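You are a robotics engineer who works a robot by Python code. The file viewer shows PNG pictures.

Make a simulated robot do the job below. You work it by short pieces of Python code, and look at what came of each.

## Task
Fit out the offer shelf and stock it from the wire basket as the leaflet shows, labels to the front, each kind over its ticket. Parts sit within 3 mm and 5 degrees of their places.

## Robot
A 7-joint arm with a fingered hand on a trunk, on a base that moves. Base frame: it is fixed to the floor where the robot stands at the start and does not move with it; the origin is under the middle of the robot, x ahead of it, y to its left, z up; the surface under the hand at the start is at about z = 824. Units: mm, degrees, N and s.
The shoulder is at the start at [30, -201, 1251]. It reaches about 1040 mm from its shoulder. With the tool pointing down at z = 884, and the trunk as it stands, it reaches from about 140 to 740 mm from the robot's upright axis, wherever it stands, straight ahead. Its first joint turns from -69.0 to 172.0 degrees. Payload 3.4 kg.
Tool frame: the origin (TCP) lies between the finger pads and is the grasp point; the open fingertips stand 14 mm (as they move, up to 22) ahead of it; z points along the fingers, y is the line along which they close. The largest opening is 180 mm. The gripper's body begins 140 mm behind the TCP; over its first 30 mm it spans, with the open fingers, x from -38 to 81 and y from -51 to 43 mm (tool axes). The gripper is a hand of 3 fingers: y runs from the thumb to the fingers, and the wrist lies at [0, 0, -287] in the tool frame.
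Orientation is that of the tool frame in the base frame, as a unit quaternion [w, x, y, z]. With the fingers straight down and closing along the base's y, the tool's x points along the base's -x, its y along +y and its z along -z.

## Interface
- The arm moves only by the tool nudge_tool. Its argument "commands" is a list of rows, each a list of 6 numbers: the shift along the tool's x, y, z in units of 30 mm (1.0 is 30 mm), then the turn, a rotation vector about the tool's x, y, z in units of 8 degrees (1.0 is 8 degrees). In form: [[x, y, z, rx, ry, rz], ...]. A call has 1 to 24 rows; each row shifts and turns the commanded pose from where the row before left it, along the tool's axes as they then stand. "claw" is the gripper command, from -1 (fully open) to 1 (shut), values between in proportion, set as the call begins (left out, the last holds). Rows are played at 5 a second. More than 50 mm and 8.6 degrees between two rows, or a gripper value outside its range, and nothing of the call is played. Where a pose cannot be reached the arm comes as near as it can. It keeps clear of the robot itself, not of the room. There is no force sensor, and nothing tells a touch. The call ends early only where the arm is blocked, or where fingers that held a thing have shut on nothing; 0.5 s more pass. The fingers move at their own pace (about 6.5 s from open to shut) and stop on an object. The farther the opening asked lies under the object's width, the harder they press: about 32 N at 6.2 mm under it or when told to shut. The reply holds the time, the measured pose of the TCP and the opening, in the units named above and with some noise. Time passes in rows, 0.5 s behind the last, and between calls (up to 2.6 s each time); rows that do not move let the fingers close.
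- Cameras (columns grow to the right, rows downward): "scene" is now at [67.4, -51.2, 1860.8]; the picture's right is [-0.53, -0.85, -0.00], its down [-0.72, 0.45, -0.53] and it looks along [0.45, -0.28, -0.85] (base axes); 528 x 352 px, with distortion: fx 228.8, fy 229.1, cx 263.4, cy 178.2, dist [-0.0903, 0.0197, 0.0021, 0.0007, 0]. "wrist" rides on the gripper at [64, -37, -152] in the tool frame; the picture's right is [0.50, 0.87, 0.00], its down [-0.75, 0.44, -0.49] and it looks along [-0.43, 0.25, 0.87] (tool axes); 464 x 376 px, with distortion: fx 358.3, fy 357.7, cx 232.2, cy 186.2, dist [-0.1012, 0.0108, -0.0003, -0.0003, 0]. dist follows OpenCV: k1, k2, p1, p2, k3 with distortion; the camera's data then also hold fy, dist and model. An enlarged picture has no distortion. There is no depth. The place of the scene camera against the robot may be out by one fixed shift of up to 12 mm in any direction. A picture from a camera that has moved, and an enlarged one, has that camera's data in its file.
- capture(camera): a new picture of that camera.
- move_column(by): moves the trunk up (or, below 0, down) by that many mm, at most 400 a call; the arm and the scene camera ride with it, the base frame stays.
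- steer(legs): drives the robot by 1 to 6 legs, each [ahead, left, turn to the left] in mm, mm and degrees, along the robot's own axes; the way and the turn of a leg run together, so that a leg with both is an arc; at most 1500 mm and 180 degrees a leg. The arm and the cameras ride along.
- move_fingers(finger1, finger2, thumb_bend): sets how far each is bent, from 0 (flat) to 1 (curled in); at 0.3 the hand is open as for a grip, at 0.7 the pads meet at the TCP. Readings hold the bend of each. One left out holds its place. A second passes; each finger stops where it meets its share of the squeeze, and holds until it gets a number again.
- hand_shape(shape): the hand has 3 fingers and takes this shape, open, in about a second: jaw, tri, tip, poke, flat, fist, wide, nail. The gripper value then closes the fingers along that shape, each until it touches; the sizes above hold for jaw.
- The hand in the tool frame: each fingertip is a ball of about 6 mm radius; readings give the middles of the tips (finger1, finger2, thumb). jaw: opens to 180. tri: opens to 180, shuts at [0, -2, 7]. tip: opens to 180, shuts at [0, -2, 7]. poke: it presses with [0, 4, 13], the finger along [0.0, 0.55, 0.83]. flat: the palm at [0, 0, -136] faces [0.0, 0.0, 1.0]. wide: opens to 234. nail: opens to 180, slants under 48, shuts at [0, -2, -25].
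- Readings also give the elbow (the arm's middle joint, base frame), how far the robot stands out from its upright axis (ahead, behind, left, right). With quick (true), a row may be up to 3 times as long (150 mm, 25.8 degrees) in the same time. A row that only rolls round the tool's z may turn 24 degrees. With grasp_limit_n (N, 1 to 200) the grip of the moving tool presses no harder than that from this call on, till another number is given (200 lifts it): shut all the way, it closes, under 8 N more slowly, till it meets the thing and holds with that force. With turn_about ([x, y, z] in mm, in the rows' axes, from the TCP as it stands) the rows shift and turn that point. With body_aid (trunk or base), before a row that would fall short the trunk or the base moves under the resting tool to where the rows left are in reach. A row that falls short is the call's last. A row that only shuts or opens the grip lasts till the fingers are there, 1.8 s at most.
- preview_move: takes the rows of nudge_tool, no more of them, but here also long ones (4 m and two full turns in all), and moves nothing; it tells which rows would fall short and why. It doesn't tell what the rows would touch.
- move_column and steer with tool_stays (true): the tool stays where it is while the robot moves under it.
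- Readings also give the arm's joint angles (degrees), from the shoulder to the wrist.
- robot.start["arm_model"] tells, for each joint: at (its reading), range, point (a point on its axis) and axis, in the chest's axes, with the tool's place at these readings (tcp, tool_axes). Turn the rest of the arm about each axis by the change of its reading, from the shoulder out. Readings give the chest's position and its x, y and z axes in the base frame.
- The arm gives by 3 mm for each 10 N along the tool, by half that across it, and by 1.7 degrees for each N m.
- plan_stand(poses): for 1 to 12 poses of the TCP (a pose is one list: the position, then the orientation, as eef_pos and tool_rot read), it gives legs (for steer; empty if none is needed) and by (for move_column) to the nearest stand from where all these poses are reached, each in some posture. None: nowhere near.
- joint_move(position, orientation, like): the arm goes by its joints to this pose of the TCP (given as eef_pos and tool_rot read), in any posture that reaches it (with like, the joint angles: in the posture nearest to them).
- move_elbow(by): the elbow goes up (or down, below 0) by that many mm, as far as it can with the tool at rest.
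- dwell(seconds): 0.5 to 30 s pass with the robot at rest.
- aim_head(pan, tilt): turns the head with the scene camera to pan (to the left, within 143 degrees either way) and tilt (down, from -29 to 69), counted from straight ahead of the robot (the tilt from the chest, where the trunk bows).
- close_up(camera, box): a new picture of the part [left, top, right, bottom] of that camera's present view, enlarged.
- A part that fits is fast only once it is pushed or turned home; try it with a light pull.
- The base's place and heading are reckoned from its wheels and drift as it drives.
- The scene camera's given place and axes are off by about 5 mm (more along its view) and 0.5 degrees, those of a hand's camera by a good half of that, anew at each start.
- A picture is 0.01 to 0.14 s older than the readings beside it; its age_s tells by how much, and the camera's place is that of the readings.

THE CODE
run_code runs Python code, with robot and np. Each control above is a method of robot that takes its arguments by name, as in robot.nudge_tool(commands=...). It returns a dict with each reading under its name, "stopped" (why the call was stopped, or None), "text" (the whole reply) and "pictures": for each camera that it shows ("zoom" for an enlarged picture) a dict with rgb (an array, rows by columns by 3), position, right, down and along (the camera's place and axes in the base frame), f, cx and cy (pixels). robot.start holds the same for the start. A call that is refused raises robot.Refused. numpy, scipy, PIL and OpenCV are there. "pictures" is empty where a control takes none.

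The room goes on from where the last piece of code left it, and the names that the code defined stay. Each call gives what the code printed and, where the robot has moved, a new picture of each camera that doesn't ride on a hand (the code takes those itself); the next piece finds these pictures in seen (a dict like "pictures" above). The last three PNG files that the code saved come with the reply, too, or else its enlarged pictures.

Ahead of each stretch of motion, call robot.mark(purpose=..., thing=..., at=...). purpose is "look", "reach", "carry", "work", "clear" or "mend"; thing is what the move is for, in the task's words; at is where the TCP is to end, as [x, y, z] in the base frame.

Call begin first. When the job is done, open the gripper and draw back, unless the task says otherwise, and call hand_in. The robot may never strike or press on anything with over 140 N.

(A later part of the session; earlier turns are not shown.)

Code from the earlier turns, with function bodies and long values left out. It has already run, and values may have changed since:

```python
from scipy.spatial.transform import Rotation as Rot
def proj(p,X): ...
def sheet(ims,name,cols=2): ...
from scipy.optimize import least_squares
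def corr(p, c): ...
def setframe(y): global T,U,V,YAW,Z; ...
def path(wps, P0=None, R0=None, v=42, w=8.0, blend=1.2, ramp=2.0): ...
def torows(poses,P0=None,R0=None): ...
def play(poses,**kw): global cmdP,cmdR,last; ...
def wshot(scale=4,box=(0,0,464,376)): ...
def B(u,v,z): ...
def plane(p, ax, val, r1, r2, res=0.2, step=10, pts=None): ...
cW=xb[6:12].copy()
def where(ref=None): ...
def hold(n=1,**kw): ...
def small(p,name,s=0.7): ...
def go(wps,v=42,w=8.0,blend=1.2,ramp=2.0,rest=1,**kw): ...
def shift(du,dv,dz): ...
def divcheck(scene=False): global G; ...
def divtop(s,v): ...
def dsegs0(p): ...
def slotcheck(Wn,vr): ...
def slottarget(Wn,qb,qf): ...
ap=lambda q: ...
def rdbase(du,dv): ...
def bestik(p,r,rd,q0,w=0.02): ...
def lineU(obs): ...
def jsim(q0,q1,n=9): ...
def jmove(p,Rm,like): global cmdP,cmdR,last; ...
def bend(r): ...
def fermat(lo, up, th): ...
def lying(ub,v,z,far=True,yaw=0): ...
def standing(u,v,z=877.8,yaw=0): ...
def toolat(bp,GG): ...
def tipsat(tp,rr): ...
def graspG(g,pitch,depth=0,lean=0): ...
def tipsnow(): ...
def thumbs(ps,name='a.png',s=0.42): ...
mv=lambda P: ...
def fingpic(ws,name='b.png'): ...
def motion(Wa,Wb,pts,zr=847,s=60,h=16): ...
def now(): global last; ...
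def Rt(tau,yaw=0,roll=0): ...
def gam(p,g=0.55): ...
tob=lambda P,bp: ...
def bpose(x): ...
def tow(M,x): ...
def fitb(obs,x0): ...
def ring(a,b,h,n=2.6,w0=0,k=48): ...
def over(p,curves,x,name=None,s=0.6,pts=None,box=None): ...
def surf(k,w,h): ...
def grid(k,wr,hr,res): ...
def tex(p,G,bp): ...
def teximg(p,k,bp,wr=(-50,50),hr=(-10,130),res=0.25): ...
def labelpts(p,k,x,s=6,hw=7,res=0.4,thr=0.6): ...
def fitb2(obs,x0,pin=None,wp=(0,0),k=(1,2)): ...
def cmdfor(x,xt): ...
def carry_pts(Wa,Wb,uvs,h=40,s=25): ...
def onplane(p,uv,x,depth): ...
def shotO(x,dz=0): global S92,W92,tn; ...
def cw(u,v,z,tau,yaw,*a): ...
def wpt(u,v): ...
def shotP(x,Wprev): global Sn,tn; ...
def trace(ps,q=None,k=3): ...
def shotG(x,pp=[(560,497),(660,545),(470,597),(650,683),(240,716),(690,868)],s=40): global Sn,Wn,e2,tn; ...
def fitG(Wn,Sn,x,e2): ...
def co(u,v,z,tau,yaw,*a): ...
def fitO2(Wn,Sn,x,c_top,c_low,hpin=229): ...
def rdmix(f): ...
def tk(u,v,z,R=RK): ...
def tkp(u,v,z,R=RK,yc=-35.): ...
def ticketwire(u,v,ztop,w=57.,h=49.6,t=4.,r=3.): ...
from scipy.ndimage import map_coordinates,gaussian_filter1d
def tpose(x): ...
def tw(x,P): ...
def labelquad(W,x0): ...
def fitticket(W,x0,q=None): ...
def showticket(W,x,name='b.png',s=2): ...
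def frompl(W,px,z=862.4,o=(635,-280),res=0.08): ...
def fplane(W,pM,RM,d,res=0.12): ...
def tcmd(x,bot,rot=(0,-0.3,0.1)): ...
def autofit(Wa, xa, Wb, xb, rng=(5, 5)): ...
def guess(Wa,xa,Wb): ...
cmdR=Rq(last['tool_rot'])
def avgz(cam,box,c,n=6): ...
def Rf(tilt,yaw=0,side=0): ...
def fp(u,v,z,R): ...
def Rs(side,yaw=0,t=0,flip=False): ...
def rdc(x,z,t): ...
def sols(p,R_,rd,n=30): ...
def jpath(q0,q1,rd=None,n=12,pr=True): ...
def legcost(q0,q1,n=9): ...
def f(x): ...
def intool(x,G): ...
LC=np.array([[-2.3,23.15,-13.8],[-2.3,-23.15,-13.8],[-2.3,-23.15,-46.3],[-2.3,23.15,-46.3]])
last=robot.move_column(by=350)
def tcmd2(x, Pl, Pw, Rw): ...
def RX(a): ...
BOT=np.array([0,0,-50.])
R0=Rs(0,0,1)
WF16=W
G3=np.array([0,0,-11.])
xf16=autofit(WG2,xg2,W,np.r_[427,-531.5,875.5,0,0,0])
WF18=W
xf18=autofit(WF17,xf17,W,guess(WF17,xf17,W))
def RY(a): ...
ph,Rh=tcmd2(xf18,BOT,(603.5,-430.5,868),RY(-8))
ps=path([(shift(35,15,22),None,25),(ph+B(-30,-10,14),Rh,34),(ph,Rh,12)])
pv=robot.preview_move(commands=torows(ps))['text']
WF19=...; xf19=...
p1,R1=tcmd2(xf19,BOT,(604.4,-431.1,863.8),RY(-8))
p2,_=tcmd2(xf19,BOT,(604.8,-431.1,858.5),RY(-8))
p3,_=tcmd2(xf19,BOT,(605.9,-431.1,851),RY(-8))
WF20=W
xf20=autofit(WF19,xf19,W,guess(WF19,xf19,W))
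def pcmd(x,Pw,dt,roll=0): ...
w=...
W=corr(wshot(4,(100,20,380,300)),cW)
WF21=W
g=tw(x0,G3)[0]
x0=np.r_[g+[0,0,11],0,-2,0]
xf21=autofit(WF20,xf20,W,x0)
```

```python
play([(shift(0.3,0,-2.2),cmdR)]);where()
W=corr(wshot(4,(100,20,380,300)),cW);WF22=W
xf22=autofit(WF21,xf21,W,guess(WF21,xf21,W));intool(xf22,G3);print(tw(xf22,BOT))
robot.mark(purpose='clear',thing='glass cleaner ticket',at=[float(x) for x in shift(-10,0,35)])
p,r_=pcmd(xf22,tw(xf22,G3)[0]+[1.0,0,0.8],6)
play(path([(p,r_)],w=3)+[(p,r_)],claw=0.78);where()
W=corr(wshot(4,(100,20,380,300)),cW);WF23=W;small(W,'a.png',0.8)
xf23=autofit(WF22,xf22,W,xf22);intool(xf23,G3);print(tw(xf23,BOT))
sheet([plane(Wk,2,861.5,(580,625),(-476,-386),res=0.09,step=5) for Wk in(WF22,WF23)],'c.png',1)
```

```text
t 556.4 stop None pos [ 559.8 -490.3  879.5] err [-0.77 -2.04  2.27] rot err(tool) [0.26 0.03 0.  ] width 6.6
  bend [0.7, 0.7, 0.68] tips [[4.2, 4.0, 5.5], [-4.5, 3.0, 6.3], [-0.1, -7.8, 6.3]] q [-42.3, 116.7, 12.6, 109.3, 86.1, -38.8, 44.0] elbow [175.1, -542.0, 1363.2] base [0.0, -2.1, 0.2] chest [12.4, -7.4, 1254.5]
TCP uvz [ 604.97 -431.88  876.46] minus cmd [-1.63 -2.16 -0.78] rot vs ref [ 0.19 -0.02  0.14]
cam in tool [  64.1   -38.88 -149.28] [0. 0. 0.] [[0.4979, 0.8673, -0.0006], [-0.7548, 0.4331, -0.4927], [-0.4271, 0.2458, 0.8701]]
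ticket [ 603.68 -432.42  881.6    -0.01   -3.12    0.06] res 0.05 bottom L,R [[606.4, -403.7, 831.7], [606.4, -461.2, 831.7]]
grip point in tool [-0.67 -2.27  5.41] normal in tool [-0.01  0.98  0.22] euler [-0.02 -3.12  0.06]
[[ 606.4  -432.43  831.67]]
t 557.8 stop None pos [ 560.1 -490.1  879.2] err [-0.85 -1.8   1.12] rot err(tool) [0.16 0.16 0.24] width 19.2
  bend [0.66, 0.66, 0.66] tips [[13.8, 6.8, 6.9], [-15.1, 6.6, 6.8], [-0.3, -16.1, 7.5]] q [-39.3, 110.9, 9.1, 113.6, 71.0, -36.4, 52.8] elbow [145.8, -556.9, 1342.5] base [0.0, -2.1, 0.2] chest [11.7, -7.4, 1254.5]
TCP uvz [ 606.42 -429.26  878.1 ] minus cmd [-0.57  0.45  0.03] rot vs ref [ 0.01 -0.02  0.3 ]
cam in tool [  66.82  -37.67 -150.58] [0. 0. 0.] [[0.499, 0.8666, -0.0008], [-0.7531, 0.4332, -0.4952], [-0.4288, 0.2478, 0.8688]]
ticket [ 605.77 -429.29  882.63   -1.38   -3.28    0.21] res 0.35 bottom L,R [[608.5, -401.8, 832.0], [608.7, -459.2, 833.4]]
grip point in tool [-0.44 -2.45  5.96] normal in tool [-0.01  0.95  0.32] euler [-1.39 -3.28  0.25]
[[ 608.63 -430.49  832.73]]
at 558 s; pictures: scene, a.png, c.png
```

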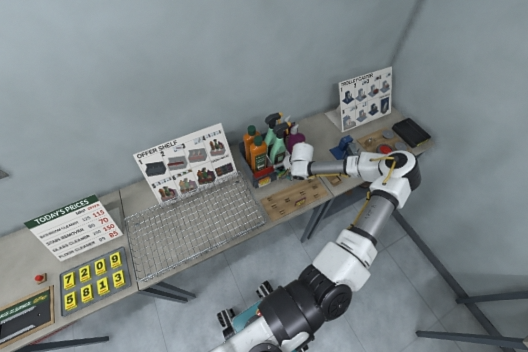

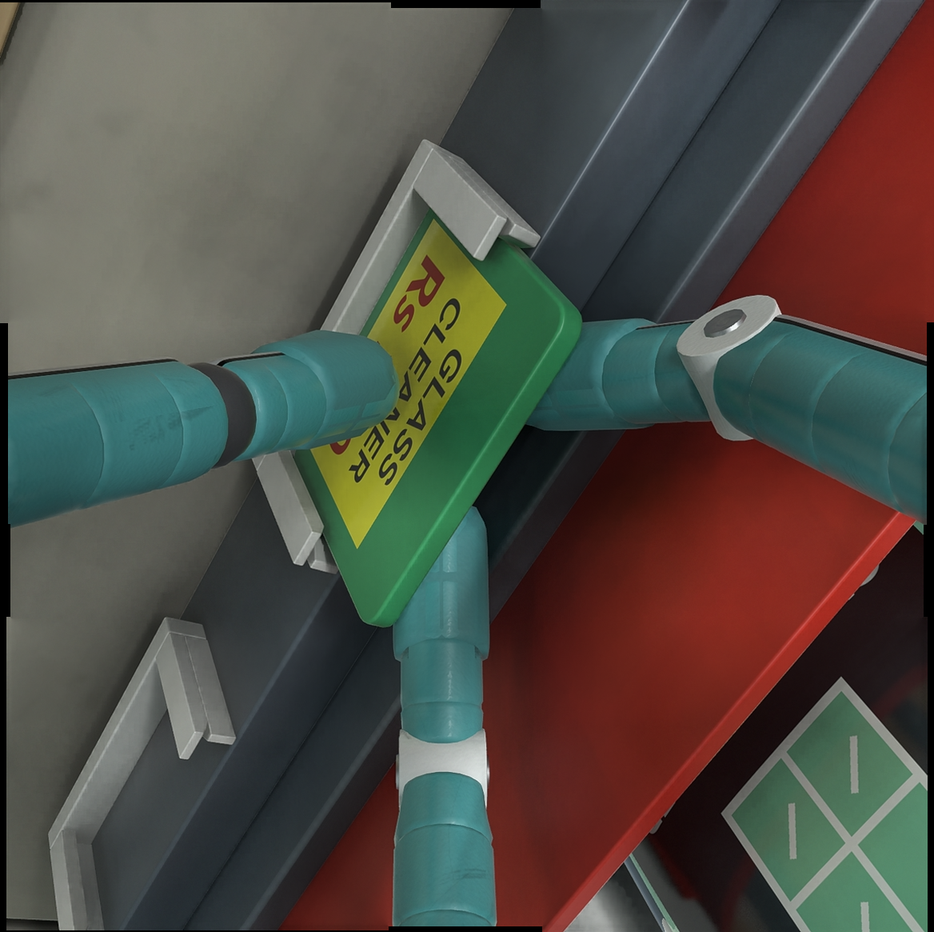

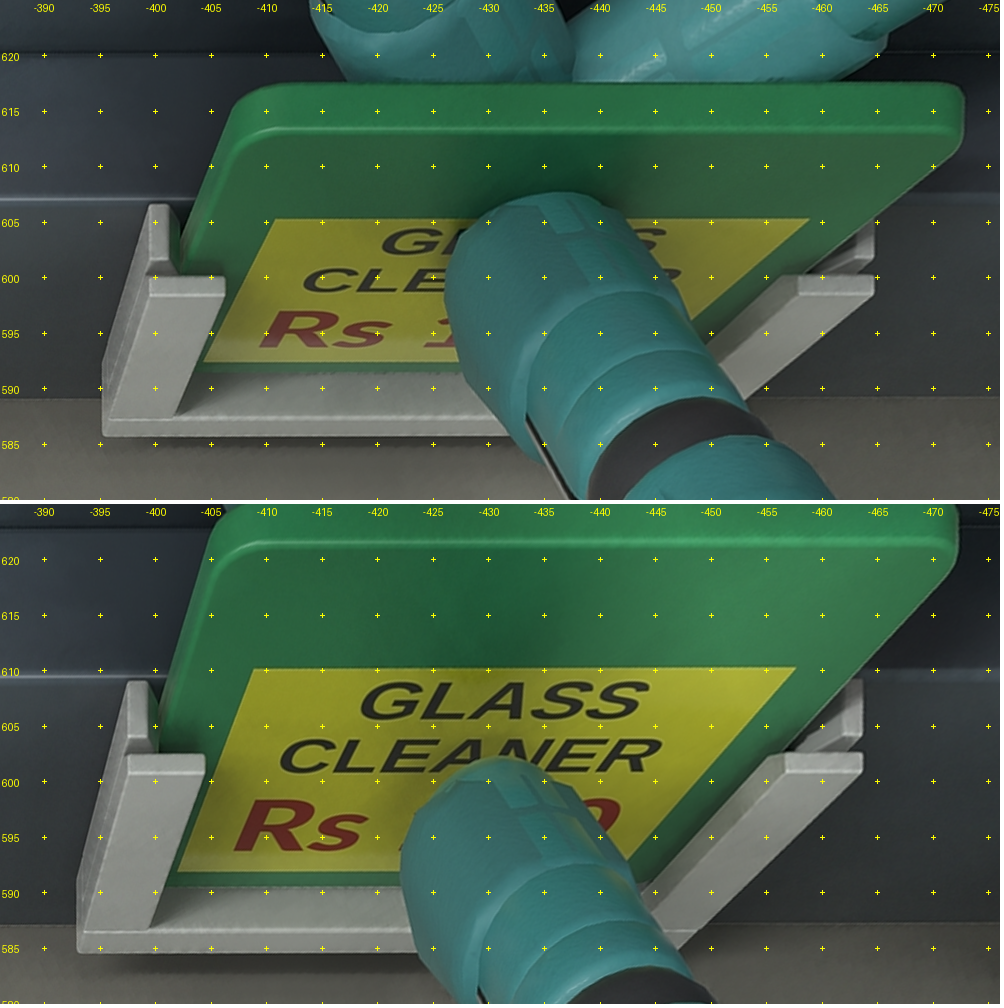

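```python
pg=B(431.6,-430.5,870)
ps=path([(shift(0.5,0,22),None,9),(shift(-25,0,42),None,22),(pg+B(8,0,45),R0,38),(pg+B(1,0,24),R0,16),(pg,R0,10)],blend=0.9)
pv=robot.preview_move(commands=torows(ps))['text'];print(len(ps),pv[:100]);trace(ps,k=1)
if pv.startswith('every'):
    play(ps[:5])
    W=corr(wshot(4,(60,0,380,300)),cW);WF24=W;small(W,'a.png',0.7)
    robot.mark(purpose='reach',thing='toilet cleaner ticket',at=[float(x) for x in pg])
    play(ps[5:]+[ps[-1]],claw=0.6);where()
    W=corr(wshot(4,(100,20,360,280)),cW);WP1=W
    xp1=autofit(WF16,xf16,W,np.r_[428,-431,875.3,0,0,0]);intool(xp1,G3);showticket(W,xp1)
```

```text
14 every row is in reach
fingertips at the last pose, as now bent (base frame): [[395.0, -458.0, 864.0]
[ 607. -430.  880.] [-40. 111.   9. 113.  72. -36.  51.] 0.0 [ 204. -541. 1341.] [ 499. -437. 1146.]
[ 607. -430.  887.] [-39. 111.   9. 113.  73. -36.  51.] 0.0 [ 202. -541. 1343.] [ 499. -437. 1153.]
[ 606. -430.  896.] [-37. 111.   8. 113.  74. -38.  50.] 0.0 [ 197. -543. 1345.] [ 498. -437. 1161.]
[ 599. -430.  906.] [-32. 109.   6. 115.  75. -40.  49.] 0.0 [ 184. -548. 1344.] [ 491. -437. 1172.]
[ 579. -430.  916.] [-25. 107.   2. 118.  76. -44.  47.] 0.0 [ 166. -555. 1342.] [ 477. -437. 1184.]
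[ 549. -430.  919.] [-18. 108.  -4. 121.  79. -47.  46.] 0.0 [ 154. -557. 1351.] [ 464. -436. 1193.]
[ 513. -430.  918.] [-13. 109.  -8. 123.  85. -51.  44.] 0.0 [ 148. -554. 1365.] [ 454. -434. 1199.]
[ 477. -430.  916.] [-10. 111. -12. 125.  90. -53.  42.] 0.0 [ 144. -551. 1379.] [ 444. -432. 1202.]
[ 449. -430.  912.] [ -9. 113. -14. 126.  93. -55.  41.] 0.0 [ 142. -548. 1387.] [ 436. -431. 1199.]
[ 435. -431.  901.] [ -9. 113. -15. 127.  93. -55.  41.] 0.0 [ 142. -549. 1386.] [ 430. -431. 1189.]
[ 433. -430.  889.] [-11. 112. -15. 127.  91. -54.  42.] 0.0 [ 144. -551. 1379.] [ 428. -431. 1177.]
[ 432. -430.  880.] [-12. 111. -15. 127.  89. -54.  43.] 0.0 [ 146. -552. 1372.] [ 427. -431. 1167.]
[ 432. -430.  872.] [-13. 110. -15. 126.  88. -54.  43.] 0.0 [ 148. -554. 1367.] [ 427. -431. 1160.]
[ 432. -431.  870.] [-14. 110. -15. 126.  87. -53.  43.] 0.0 [ 148. -554. 1365.] [ 427. -431. 1157.]
t 559.4 stop None pos [ 533.9 -485.4  915.1] err [ 0.32  0.19 -0.55] rot err(tool) [-0.24  0.28  0.21] width 19.5
  bend [0.66, 0.66, 0.66] tips [[14.1, 8.0, 7.2], [-14.2, 7.4, 7.1], [-0.3, -16.1, 7.5]] q [-24.0, 106.0, 2.0, 119.1, 74.4, -45.3, 48.2] elbow [104.1, -568.7, 1341.3] base [0.0, -2.1, 0.2] chest [12.2, -7.5, 1254.5]
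cam in tool [  63.16  -37.91 -152.45] [0. 0. 0.] [[0.4992, 0.8665, 0.0019], [-0.7536, 0.4352, -0.4927], [-0.4278, 0.2445, 0.8702]]
t 561.5 stop None pos [ 384.9 -472.6  870.8] err [-1.46 -1.08  0.8 ] rot err(tool) [0.21 0.36 0.1 ] width 35.5
  bend [0.62, 0.62, 0.62] tips [[20.9, 12.1, 6.4], [-21.7, 12.1, 6.8], [0.3, -23.6, 8.1]] q [-11.1, 108.2, -15.5, 127.4, 86.5, -55.7, 44.1] elbow [86.1, -569.8, 1355.1] base [0.0, -2.1, 0.2] chest [10.1, -7.9, 1254.5]
TCP uvz [ 430.59 -431.44  869.45] minus cmd [-1.01 -0.94 -0.55] rot vs ref [0.06 0.25 0.17]
cam in tool [  64.61  -37.   -150.42] [0. 0. 0.] [[0.499, 0.8667, -0.0012], [-0.7537, 0.4332, -0.4943], [-0.4278, 0.2476, 0.8693]]
ticket [ 427.99 -432.83  874.16    0.03    0.14    0.  ] res 0.06 bottom L,R [[427.9, -404.1, 824.2], [427.9, -461.6, 824.1]]
grip point in tool [-1.42 -2.73  6.24] normal in tool [0.   1.   0.02] euler [0.03 0.14 0.  ]
at 561 s; pictures: scene, a.png, b.png
```

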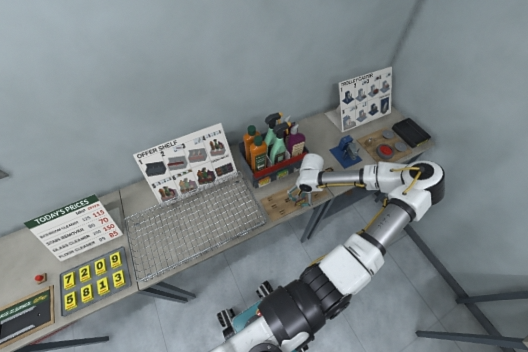

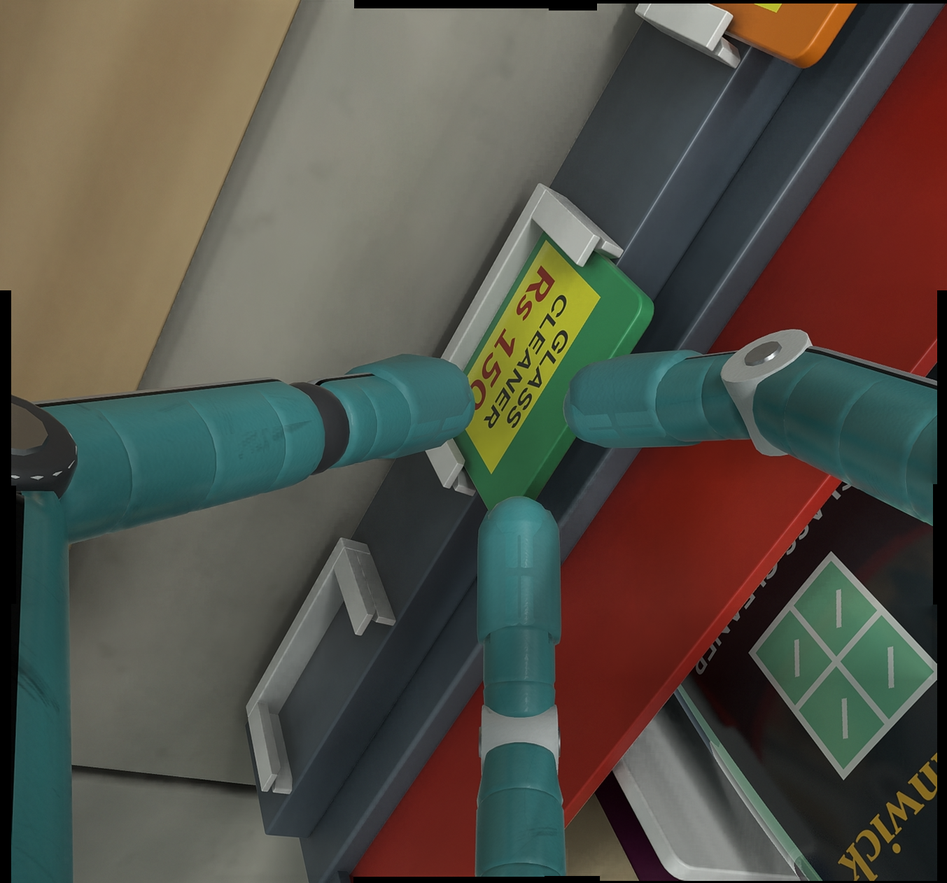

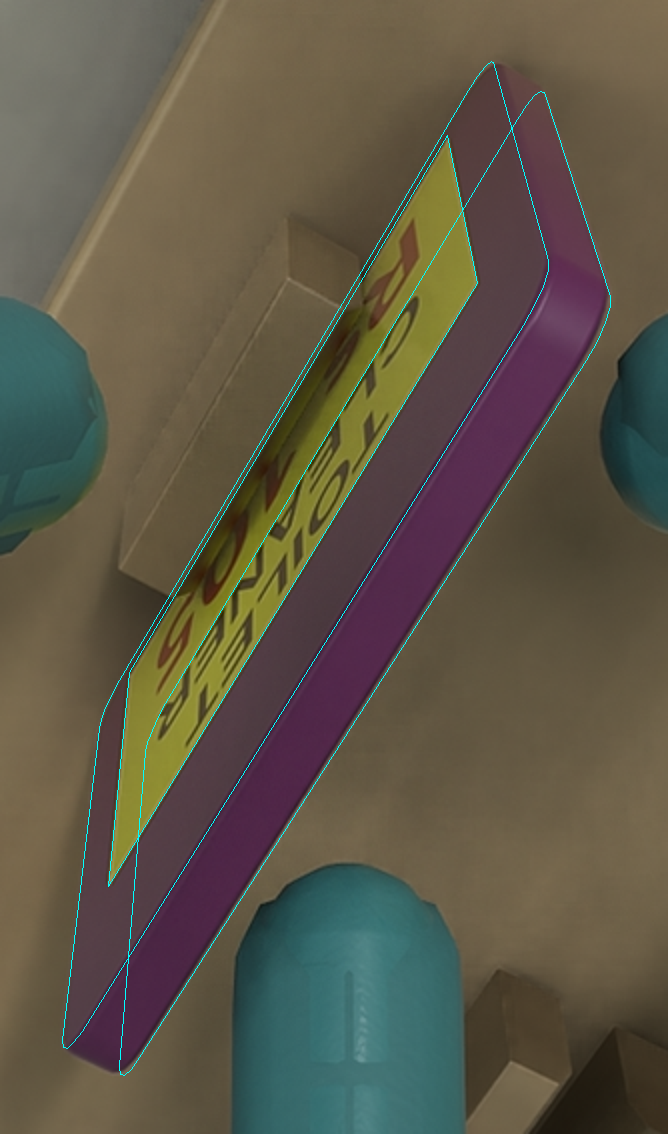

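```python
hold(8,claw=1,grasp_limit_n=15);where()
W=corr(wshot(4,(100,20,360,280)),cW);WP2=W
xp2=autofit(WP1,xp1,W,xp1);intool(xp2,G3);showticket(W,xp2,'a.png')
if 3.5<last['width']<8:
    robot.mark(purpose='carry',thing='toilet cleaner ticket',at=[float(x) for x in fp(605,-536.8,873,Rs(0,0,15))])
    go([(shift(0,0,15),None,7),(shift(3,-2,34),None,12)],rest=0);where()
    W=corr(wshot(4,(100,20,360,280)),cW);WP3=W
    xp3=autofit(WP2,xp2,W,guess(WP2,xp2,W));intool(xp3,G3);showticket(W,xp3)
xg_=autofit(WF16,xf16,WF24,np.r_[605,-431,883,0,-2,0])
```

```text
t 564.6 stop None pos [ 384.8 -472.5  870.8] err [-1.56 -0.98  0.8 ] rot err(tool) [0.12 0.29 0.1 ] width 5.6
  bend [0.7, 0.7, 0.69] tips [[3.9, 5.0, 5.9], [-3.4, 4.1, 5.8], [0.2, -6.7, 5.9]] q [-11.1, 108.2, -15.5, 127.4, 86.5, -55.8, 44.1] elbow [86.1, -569.8, 1355.1] base [0.0, -2.1, 0.2] chest [10.0, -7.9, 1254.5]
TCP uvz [ 430.43 -431.33  869.42] minus cmd [-1.17 -0.83 -0.58] rot vs ref [0.07 0.26 0.18]
cam in tool [  64.41  -36.77 -150.56] [0. 0. 0.] [[0.4987, 0.8668, -0.0005], [-0.7546, 0.4339, -0.4924], [-0.4265, 0.246, 0.8704]]
ticket [ 428.91 -431.85  876.27   -0.89    0.44   -0.1 ] res 0.08 bottom L,R [[428.6, -403.9, 825.8], [428.5, -461.4, 826.7]]
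grip point in tool [-0.72 -1.67  4.12] normal in tool [0.   1.   0.02] euler [-0.89  0.44 -0.1 ]
t 566.2 stop None pos [ 388.6 -474.4  904.3] err [-0.54 -0.59  0.3 ] rot err(tool) [-0.04  0.29  0.1 ] width 5.7
  bend [0.7, 0.7, 0.69] tips [[4.5, 3.4, 4.7], [-5.2, 4.0, 5.7], [-0.7, -7.3, 7.1]] q [-6.1, 111.4, -16.4, 127.8, 92.2, -57.2, 41.7] elbow [76.1, -563.4, 1381.2] base [0.0, -2.1, 0.2] chest [10.2, -7.9, 1254.5]
TCP uvz [ 432.57 -432.62  904.33] minus cmd [-2.03 -0.12  0.33] rot vs ref [0.1  0.33 0.15]
cam in tool [  64.46  -38.13 -152.19] [0. 0. 0.] [[0.4992, 0.8664, 0.0017], [-0.7547, 0.436, -0.4903], [-0.4254, 0.2434, 0.8717]]
ticket [ 430.26 -433.34  911.48    0.49   -1.29   -0.34] res 0.1 bottom L,R [[431.6, -404.2, 861.7], [431.2, -461.7, 861.2]]
grip point in tool [-0.66 -2.13  3.82] normal in tool [-0.    1.   -0.01] euler [ 0.49 -1.29 -0.35]
ticket [ 606.08 -431.47  882.15   -0.24   -0.05   -0.04] res 0.02 bottom L,R [[606.1, -402.9, 832.0], [606.1, -460.4, 832.3]]
at 566 s; pictures: scene, a.png, b.png
```

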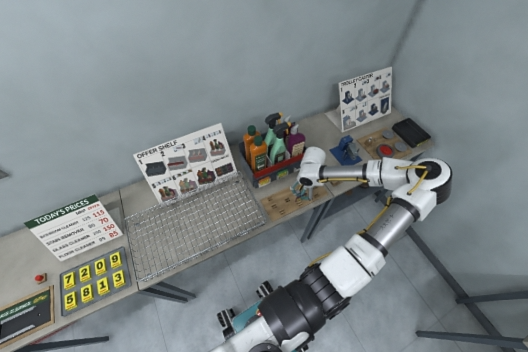

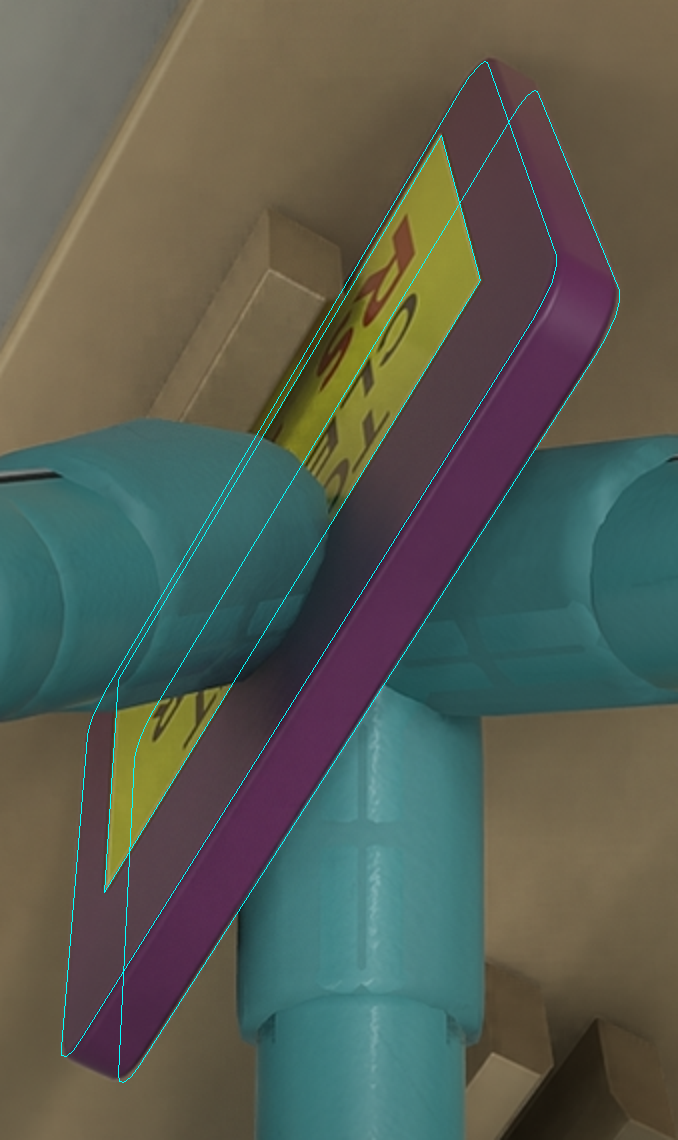

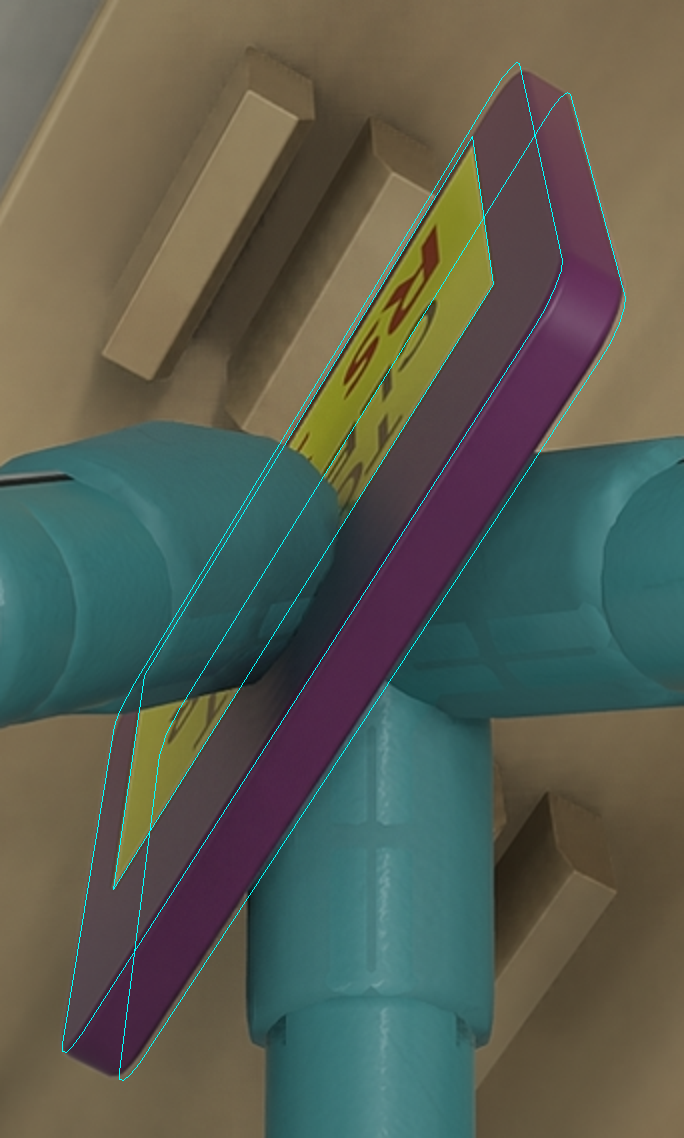

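```python
def fitticket(W,x0,q):
    # label edges by the green channel's fall toward the outside
    q=np.array(q,float);x=least_squares(lambda x:(proj(W,tw(x,LC)@T.T)-q).ravel(),x0).x
    im=W['rgb'].astype(float);ye=np.minimum(im[...,0],im[...,1])-0.3*im[...,2];c=q
    for it,rg in enumerate((7,3.5,2.5)):
        obs=[]
        for i in range(4):
            a,b=c[i],c[(i+1)%4];d=(b-a)/np.linalg.norm(b-a);n=np.array([-d[1],d[0]]);n*=np.sign(n@((a+b)/2-c.mean(0)));ts=np.arange(-rg,rg+.1,.1)
            for s in np.linspace(.05,.95,16):
                P=a+(b-a)*s+ts[:,None,None]*n+np.linspace(-3,3,7)[None,:,None]*d
                gr=-gaussian_filter1d(map_coordinates(ye,[P[...,1],P[...,0]],order=1).mean(1),8,order=1,mode='nearest')
                if gr.max()>0.5: obs.append((i,a+(b-a)*s+ts[np.argmax(gr)]*n))
        def f(x):
            cc=proj(W,tw(x,LC)@T.T);o=[]
            for i,p in obs:
                d=cc[(i+1)%4]-cc[i];d/=np.linalg.norm(d);e=p-cc[i];o.append(d[0]*e[1]-d[1]*e[0])
            return np.array(o)
        o=least_squares(f,x,loss='soft_l1',f_scale=.5);o=least_squares(f,o.x,loss='cauchy',f_scale=.3);x=o.x;c=proj(W,tw(x,LC)@T.T)
    print('ticket',x,'res',np.median(abs(o.fun)).round(2),np.bincount([i for i,_ in obs]));return x
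xp3=fitticket(WP3,xp3,proj(WP3,tw(xp3,LC)@T.T));intool(xp3,G3);showticket(WP3,xp3)
ph,Rh=tcmd2(xp3,BOT,(603.5,-537.2,868),RY(-8.5));print(ph@T,(Rh.T@T).round(2))
ps=path([(shift(35,-15,22),None,25),(ph+B(-30,10,14),Rh,34),(ph,Rh,12)])
pv=robot.preview_move(commands=torows(ps))['text'];print(len(ps),pv[:100]);trace(ps)
if pv.startswith('every') and np.abs(xp3[3:]).max()<4:
    play(ps+[ps[-1]]);where()
    W=corr(wshot(4,(100,20,380,300)),cW);WP4=W;small(W,'a.png',0.8)
    xp4=autofit(WP3,xp3,W,guess(WP3,xp3,W));intool(xp4,G3);print(tw(xp4,BOT),W['position']@T)
    plane(W,2,861.5,(585,635),(-582,-492),res=0.08,step=5).save('c.png')
```

```text
ticket [ 430.19 -433.28  911.2    -0.27   -1.83   -0.52] res 0.0 [11 15  9 16]
grip point in tool [-0.74 -2.09  4.1 ] normal in tool [-0.01  1.   -0.02] euler [-0.27 -1.83 -0.52]
[ 601.29 -536.37  910.58] [[-0.01  1.    0.  ]
 [ 0.99  0.01  0.13]
 [ 0.13  0.   -0.99]]
11 every row is in reach
fingertips at the last pose, as now bent (base frame): [[550.0, -590.0, 907.0]
[ 439. -434.  907.] [ -8. 111. -14. 126.  93. -58.  40.] 0.0 [ 136. -554. 1375.] [ 434. -435. 1194.]
[ 498. -470.  925.] [-18. 110.  -1. 114.  98. -60.  32.] 0.0 [ 159. -550. 1367.] [ 484. -470. 1212.]
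[ 567. -521.  923.] [-33. 113.  11.  99. 104. -56.  20.] 0.0 [ 197. -538. 1362.] [ 531. -523. 1208.]
[ 599. -536.  912.] [-44. 116.  17.  90. 109. -53.  15.] 0.0 [ 230. -523. 1358.] [ 561. -537. 1196.]
[ 601. -536.  911.] [-44. 117.  18.  89. 109. -53.  15.] 0.0 [ 233. -521. 1357.] [ 563. -538. 1195.]
t 569.0 stop None pos [ 545.6 -591.4  912. ] err [0.99 2.44 1.42] rot err(tool) [-0.1   0.14  0.17] width 5.6
  bend [0.71, 0.7, 0.69] tips [[4.5, 3.4, 4.7], [-5.2, 4.0, 5.7], [-0.7, -7.3, 7.1]] q [-42.6, 115.4, 17.7, 91.5, 107.0, -53.9, 16.7] elbow [170.8, -542.8, 1360.0] base [0.0, -2.1, 0.2] chest [12.0, -8.0, 1254.8]
TCP uvz [ 601.16 -537.18  909.6 ] minus cmd [-0.13 -0.82 -0.98] rot vs ref [-0.2   0.05  0.1 ]
cam in tool [  60.83  -38.55 -149.61] [0. 0. 0.] [[0.5009, 0.8655, -0.0008], [-0.7528, 0.4354, -0.4935], [-0.4268, 0.2478, 0.8697]]
ticket [ 597.55 -537.93  916.05   -0.23   -8.71   -0.1 ] res 0.01 [11 15  9 16]
grip point in tool [-0.8  -2.55  4.12] normal in tool [-0.01  1.   -0.01] euler [-0.22 -8.71 -0.09]
[[ 605.11 -538.14  866.62]] [ 541.8  -476.8  1057.54]
at 569 s; pictures: scene, b.png, a.png, c.png
```

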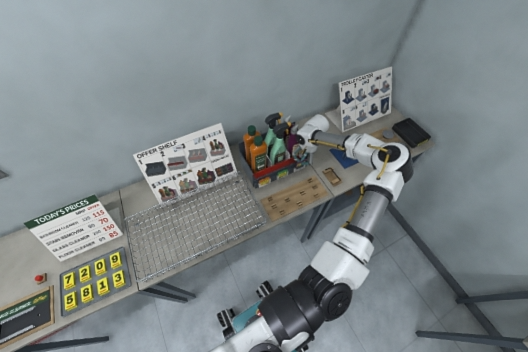

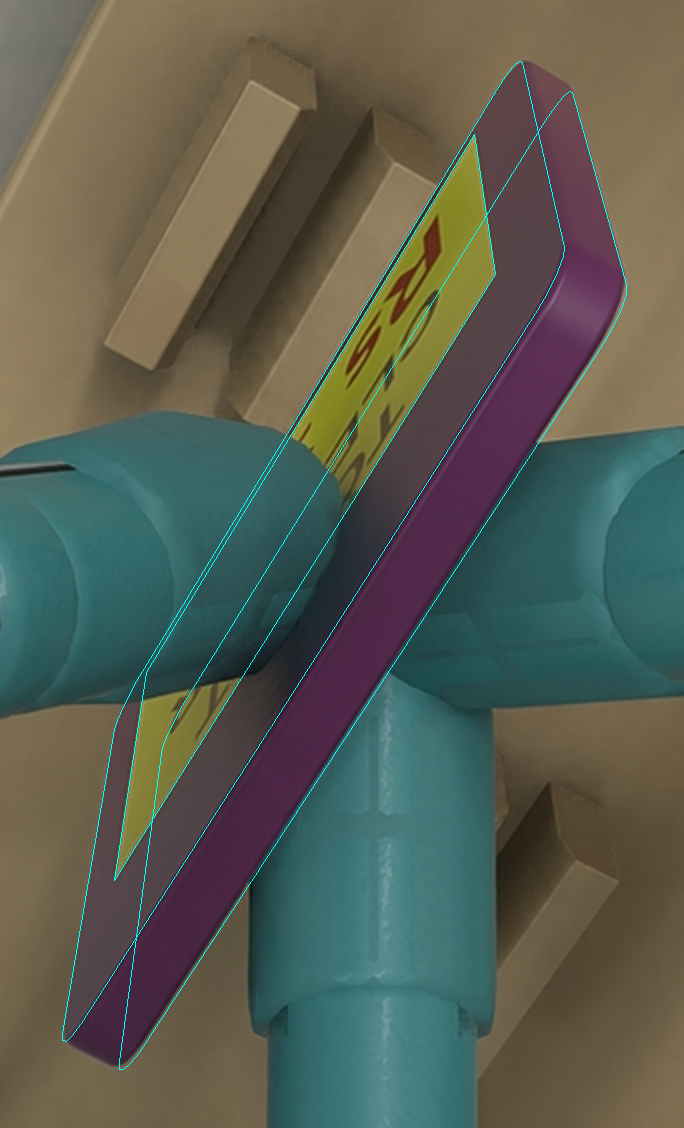

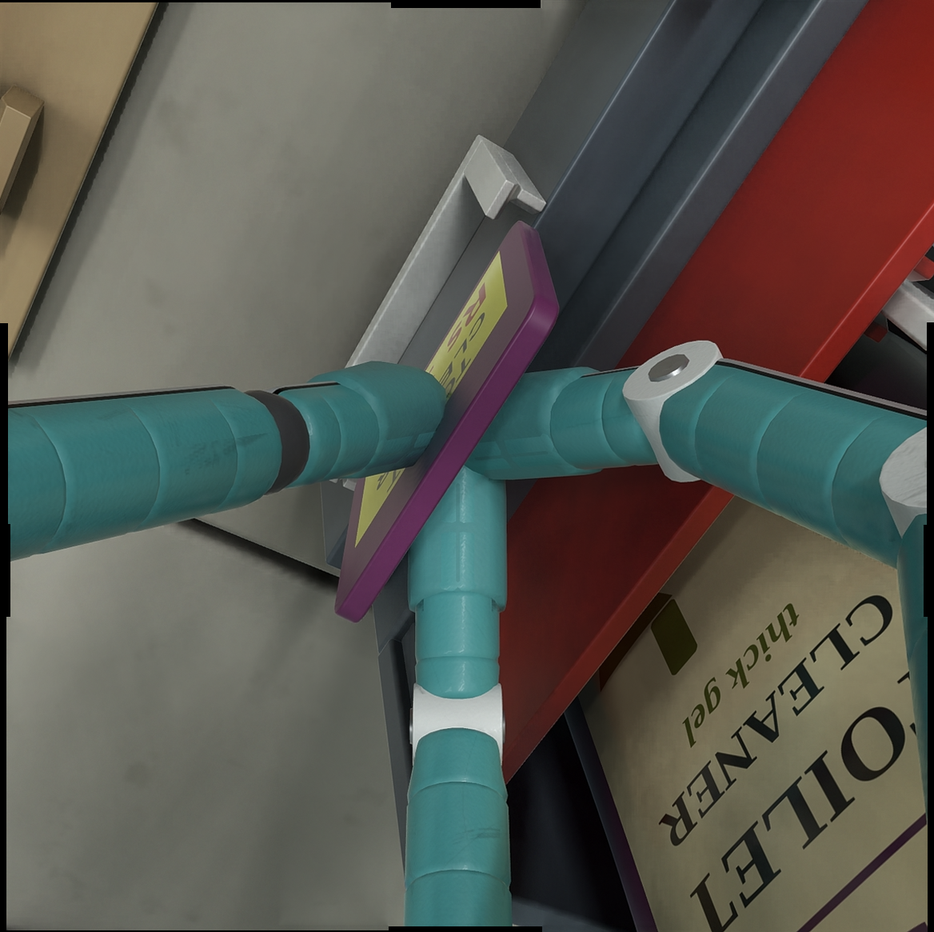

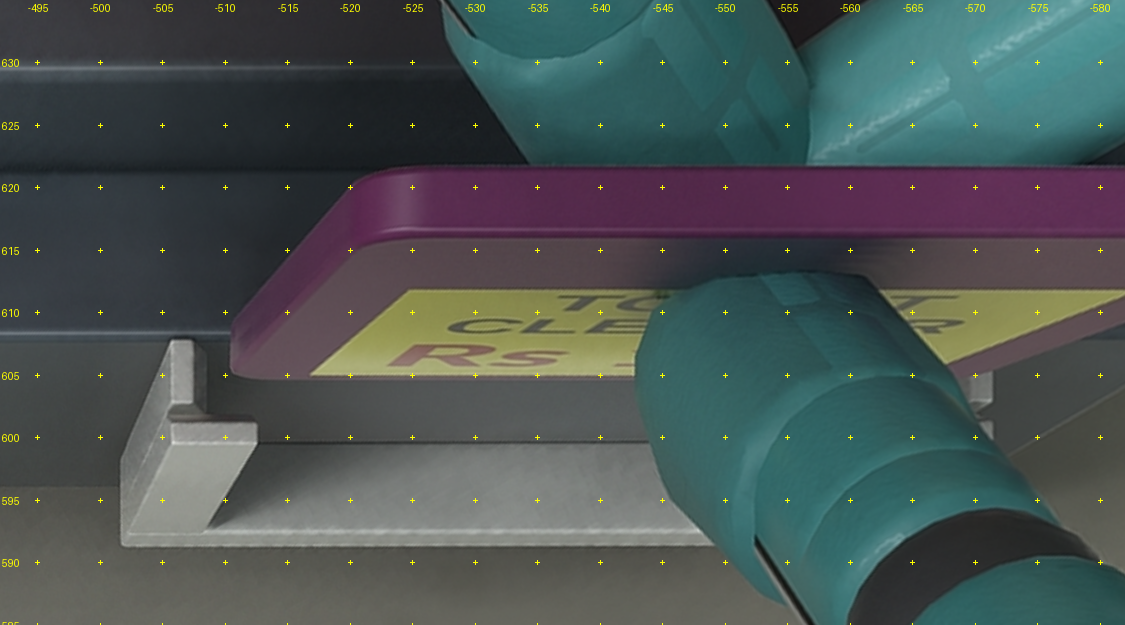

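```python
p1,R1=tcmd2(xp4,BOT,(604.3,-538.2,863.5),RY(-8.5));p2,_=tcmd2(xp4,BOT,(604.7,-538.2,858.5),RY(-8.5));p3,_=tcmd2(xp4,BOT,(605.8,-538.2,851.5),RY(-8.5))
go([(p1,R1,3),(p2,R1,3),(p3,R1,3)],blend=0.5);where()
W=corr(wshot(4,(100,20,380,300)),cW);WP5=W
xp5=autofit(WP4,xp4,W,guess(WP4,xp4,W));intool(xp5,G3);print(tw(xp5,BOT),tw(xp5,G3))
plane(W,2,861.5,(585,635),(-582,-492),res=0.08,step=5).save('c.png')
```

```text
t 571.8 stop None pos [ 545.  -593.1  895.9] err [-0.42  1.06  0.43] rot err(tool) [0.02 0.06 0.1 ] width 6.0
  bend [0.71, 0.7, 0.69] tips [[4.5, 3.4, 4.7], [-5.2, 4.0, 5.7], [0.6, -6.8, 5.5]] q [-45.6, 115.9, 18.7, 90.1, 107.8, -52.4, 16.0] elbow [181.0, -541.9, 1354.1] base [0.0, -2.1, 0.2] chest [12.3, -8.0, 1254.7]
TCP uvz [ 602.88 -536.5   893.73] minus cmd [ 0.74  0.11 -1.74] rot vs ref [0.07 0.08 0.2 ]
cam in tool [  63.06  -35.79 -149.76] [0. 0. 0.] [[0.4985, 0.8669, 0.0006], [-0.755, 0.4346, -0.4909], [-0.4259, 0.2443, 0.8711]]
ticket [ 598.9  -537.2   900.26   -0.11   -9.55    0.11] res 0.01 [11 15  9 16]
grip point in tool [-0.74 -2.7   4.  ] normal in tool [-0.    1.   -0.04] euler [-0.12 -9.55  0.12]
[[ 607.19 -537.28  850.95]] [[ 600.72 -537.22  889.41]]
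at 572 s; pictures: scene, c.png
```

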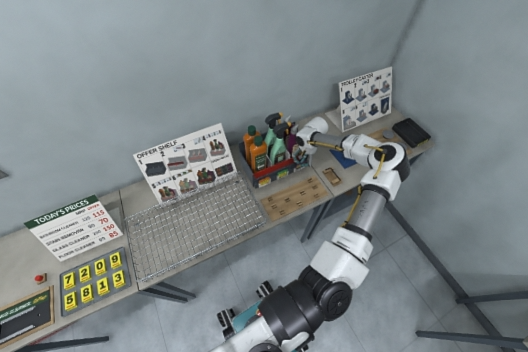

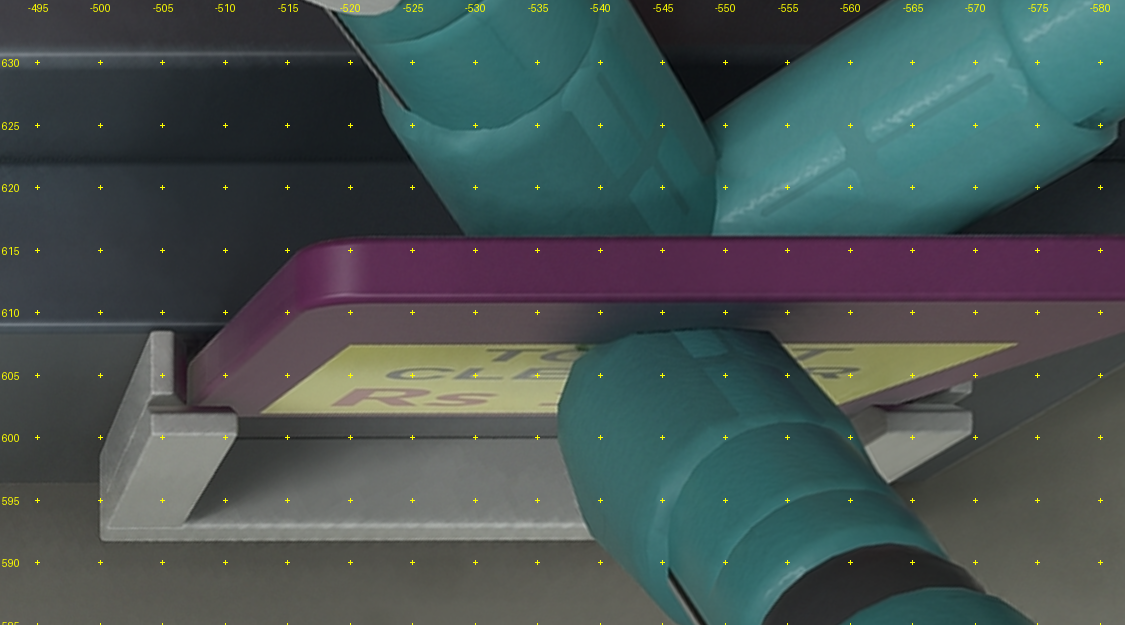

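```python
w=[pcmd(xp5,(603.2,-537,886.8),3)+(3,),pcmd(xp5,(604.7,-536.9,880),6)+(3,),pcmd(xp5,(605.7,-536.9,870.8),8.5)+(3,)]
go(w,blend=0.6);where()
W=corr(wshot(4,(100,20,380,300)),cW);WP6=W
x0=guess(WP5,xp5,W);g=tw(x0,G3)[0];x0=np.r_[g+[0,0,11],0,-2,0]
xp6=autofit(WP1,xp1,W,x0);intool(xp6,G3);print(tw(xp6,BOT),tw(xp6,G3));small(W,'a.png',0.8)
plane(W,2,861.5,(580,630),(-582,-492),res=0.08,step=5).save('c.png')
```

```text
t 573.9 stop None pos [ 549.  -594.5  878.1] err [-0.74 -0.22  0.97] rot err(tool) [ 0.27 -0.05  0.09] width 6.5
  bend [0.7, 0.7, 0.69] tips [[3.9, 5.5, 5.4], [-4.2, 4.3, 6.1], [0.6, -6.8, 5.5]] q [-40.7, 110.1, 12.7, 97.6, 95.3, -42.9, 23.4] elbow [142.0, -559.5, 1335.4] base [0.0, -2.1, 0.2] chest [10.9, -8.1, 1254.2]
TCP uvz [ 604.49 -535.77  879.12] minus cmd [-1.96  0.52  1.98] rot vs ref [ 0.3  -0.05  0.06]
cam in tool [  64.82  -37.86 -153.33] [0. 0. 0.] [[0.5005, 0.8657, 0.0005], [-0.7539, 0.4361, -0.4915], [-0.4257, 0.2455, 0.8709]]
ticket [ 604.15 -536.5   885.98   -0.07   -3.16    0.  ] res 0.01 [12 12 10 16]
grip point in tool [-0.77 -0.87  4.03] normal in tool [-0.01  0.98  0.22] euler [-0.07 -3.16  0.01]
[[ 606.9  -536.56  836.06]] [[ 604.75 -536.51  875.  ]]
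at 574 s; pictures: scene, a.png, c.png
```

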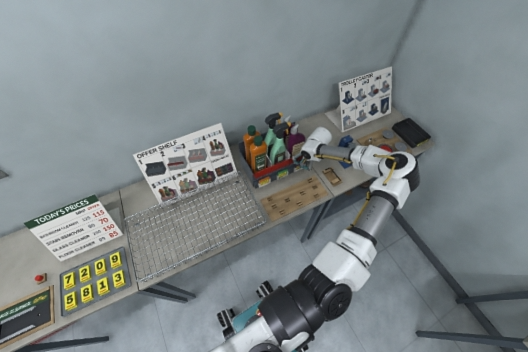

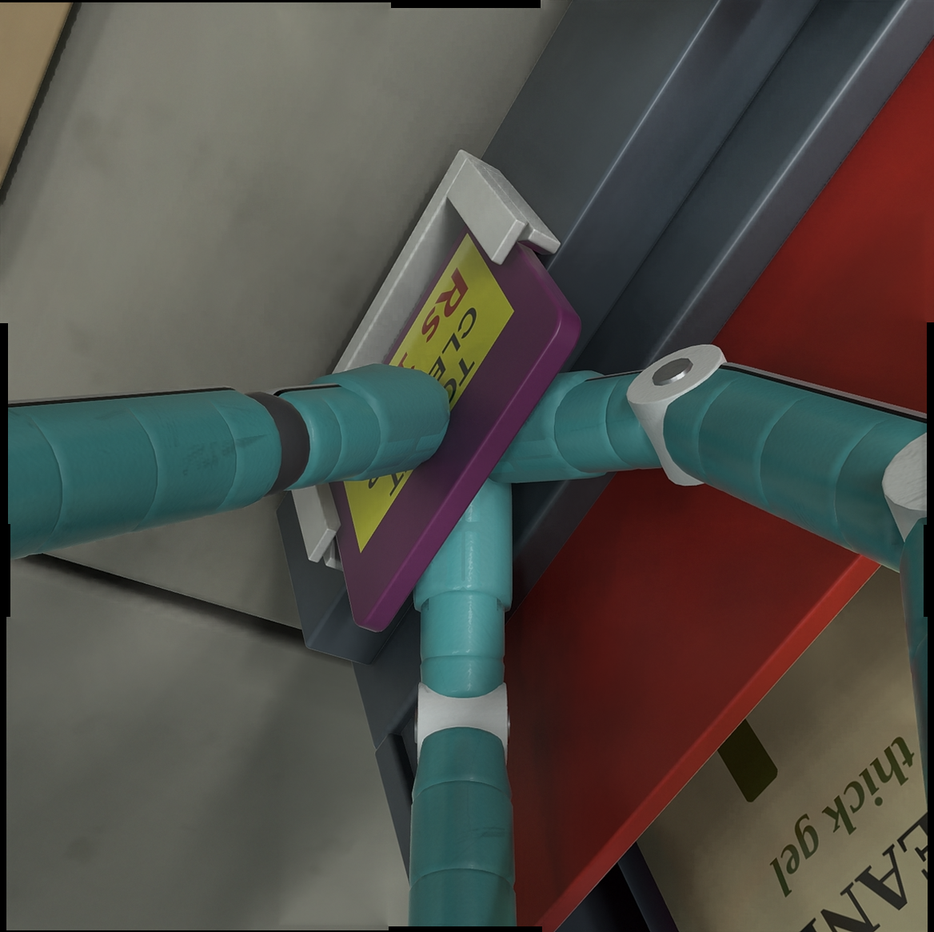

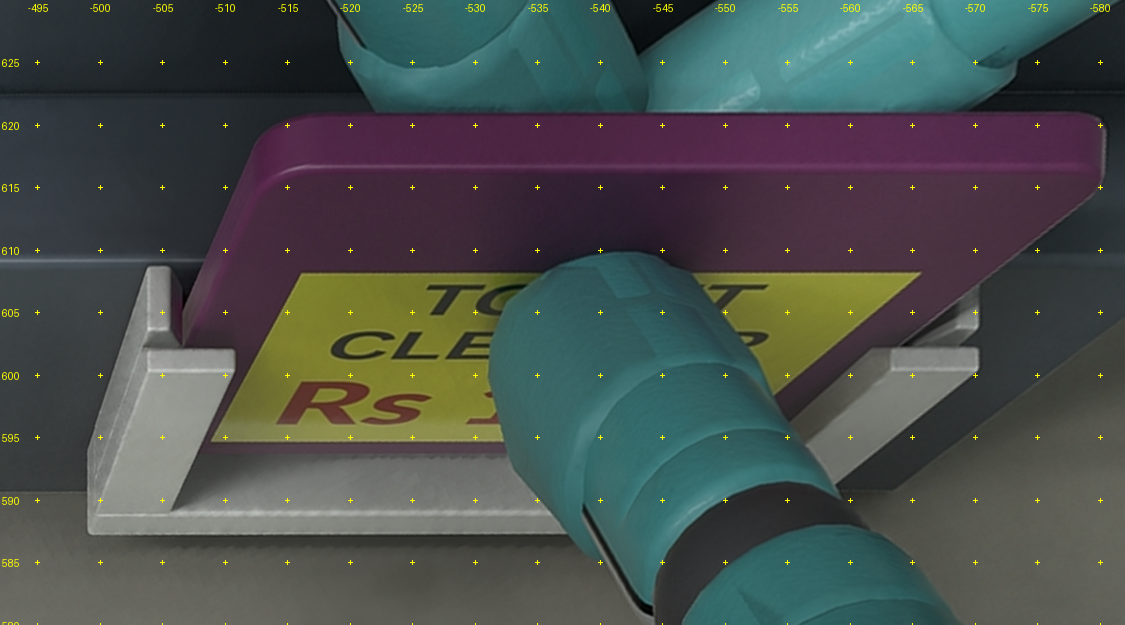

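```python
play([(shift(0.4,0,-1.8),cmdR)]);where()
W=corr(wshot(4,(100,20,380,300)),cW);WP7=W
xp7=autofit(WP6,xp6,W,guess(WP6,xp6,W));intool(xp7,G3);print(tw(xp7,BOT))
robot.mark(purpose='clear',thing='toilet cleaner ticket',at=[float(x) for x in B(420,-500,1010)])
p,r_=pcmd(xp7,tw(xp7,G3)[0]+[1.2,0,0.8],6)
play(path([(p,r_)],w=3)+[(p,r_)],claw=0.77);where()
W=corr(wshot(4,(100,20,380,300)),cW);WP8=W;small(W,'a.png',0.8)
xp8=autofit(WP1,xp1,W,xp7);intool(xp8,G3);print(tw(xp8,BOT))
sheet([plane(Wk,2,861.5,(580,625),(-582,-492),res=0.09,step=5) for Wk in(WP7,WP8)],'c.png',1)
```

```text
t 574.4 stop None pos [ 550.1 -594.7  876.3] err [-0.04 -0.38  0.97] rot err(tool) [ 0.27 -0.05  0.09] width 6.5
  bend [0.7, 0.7, 0.69] tips [[3.9, 5.5, 5.4], [-4.2, 4.3, 6.1], [0.6, -6.8, 5.5]] q [-41.3, 110.4, 12.9, 97.3, 95.4, -42.5, 23.4] elbow [149.8, -561.1, 1336.6] base [0.0, -2.1, 0.2] chest [10.9, -8.0, 1254.3]
TCP uvz [ 604.14 -535.32  875.78] minus cmd [-2.7   0.97  0.45] rot vs ref [0.1  0.04 0.07]
cam in tool [  65.14  -40.18 -152.21] [0. 0. 0.] [[0.5003, 0.8659, -0.0033], [-0.7549, 0.4341, -0.4917], [-0.4244, 0.2485, 0.8707]]
ticket [ 604.13 -536.01  882.66   -0.11   -2.08    0.01] res 0.01 [13 12 10 16]
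grip point in tool [-0.75 -0.76  4.06] normal in tool [-0.01  0.97  0.24] euler [-0.11 -2.08  0.01]
[[ 605.95 -536.11  832.69]]
t 576.0 stop None pos [ 550.1 -594.7  876.6] err [-0.81 -0.3   0.53] rot err(tool) [0.2  0.23 0.38] width 19.9
  bend [0.65, 0.66, 0.66] tips [[14.7, 7.0, 6.7], [-14.7, 6.5, 7.3], [-0.1, -16.7, 7.1]] q [-35.0, 104.3, 8.0, 102.0, 84.3, -39.0, 29.1] elbow [115.1, -571.8, 1319.7] base [0.0, -2.1, 0.2] chest [9.3, -8.4, 1253.3]
TCP uvz [ 605.66 -535.75  875.52] minus cmd [-1.96  0.54 -0.55] rot vs ref [0.11 0.27 0.3 ]
cam in tool [  64.75  -38.81 -151.42] [0. 0. 0.] [[0.5012, 0.8653, -0.0017], [-0.7539, 0.4357, -0.4918], [-0.4247, 0.2478, 0.8708]]
ticket [ 606.43 -537.1   882.56   -0.16   -0.61   -0.12] res 0.01 [16 16  8 16]
grip point in tool [-1.43 -0.66  3.99] normal in tool [-0.01  0.93  0.36] euler [-0.16 -0.61 -0.12]
[[ 606.96 -537.24  832.56]]
at 576 s; pictures: scene, a.png, c.png
```

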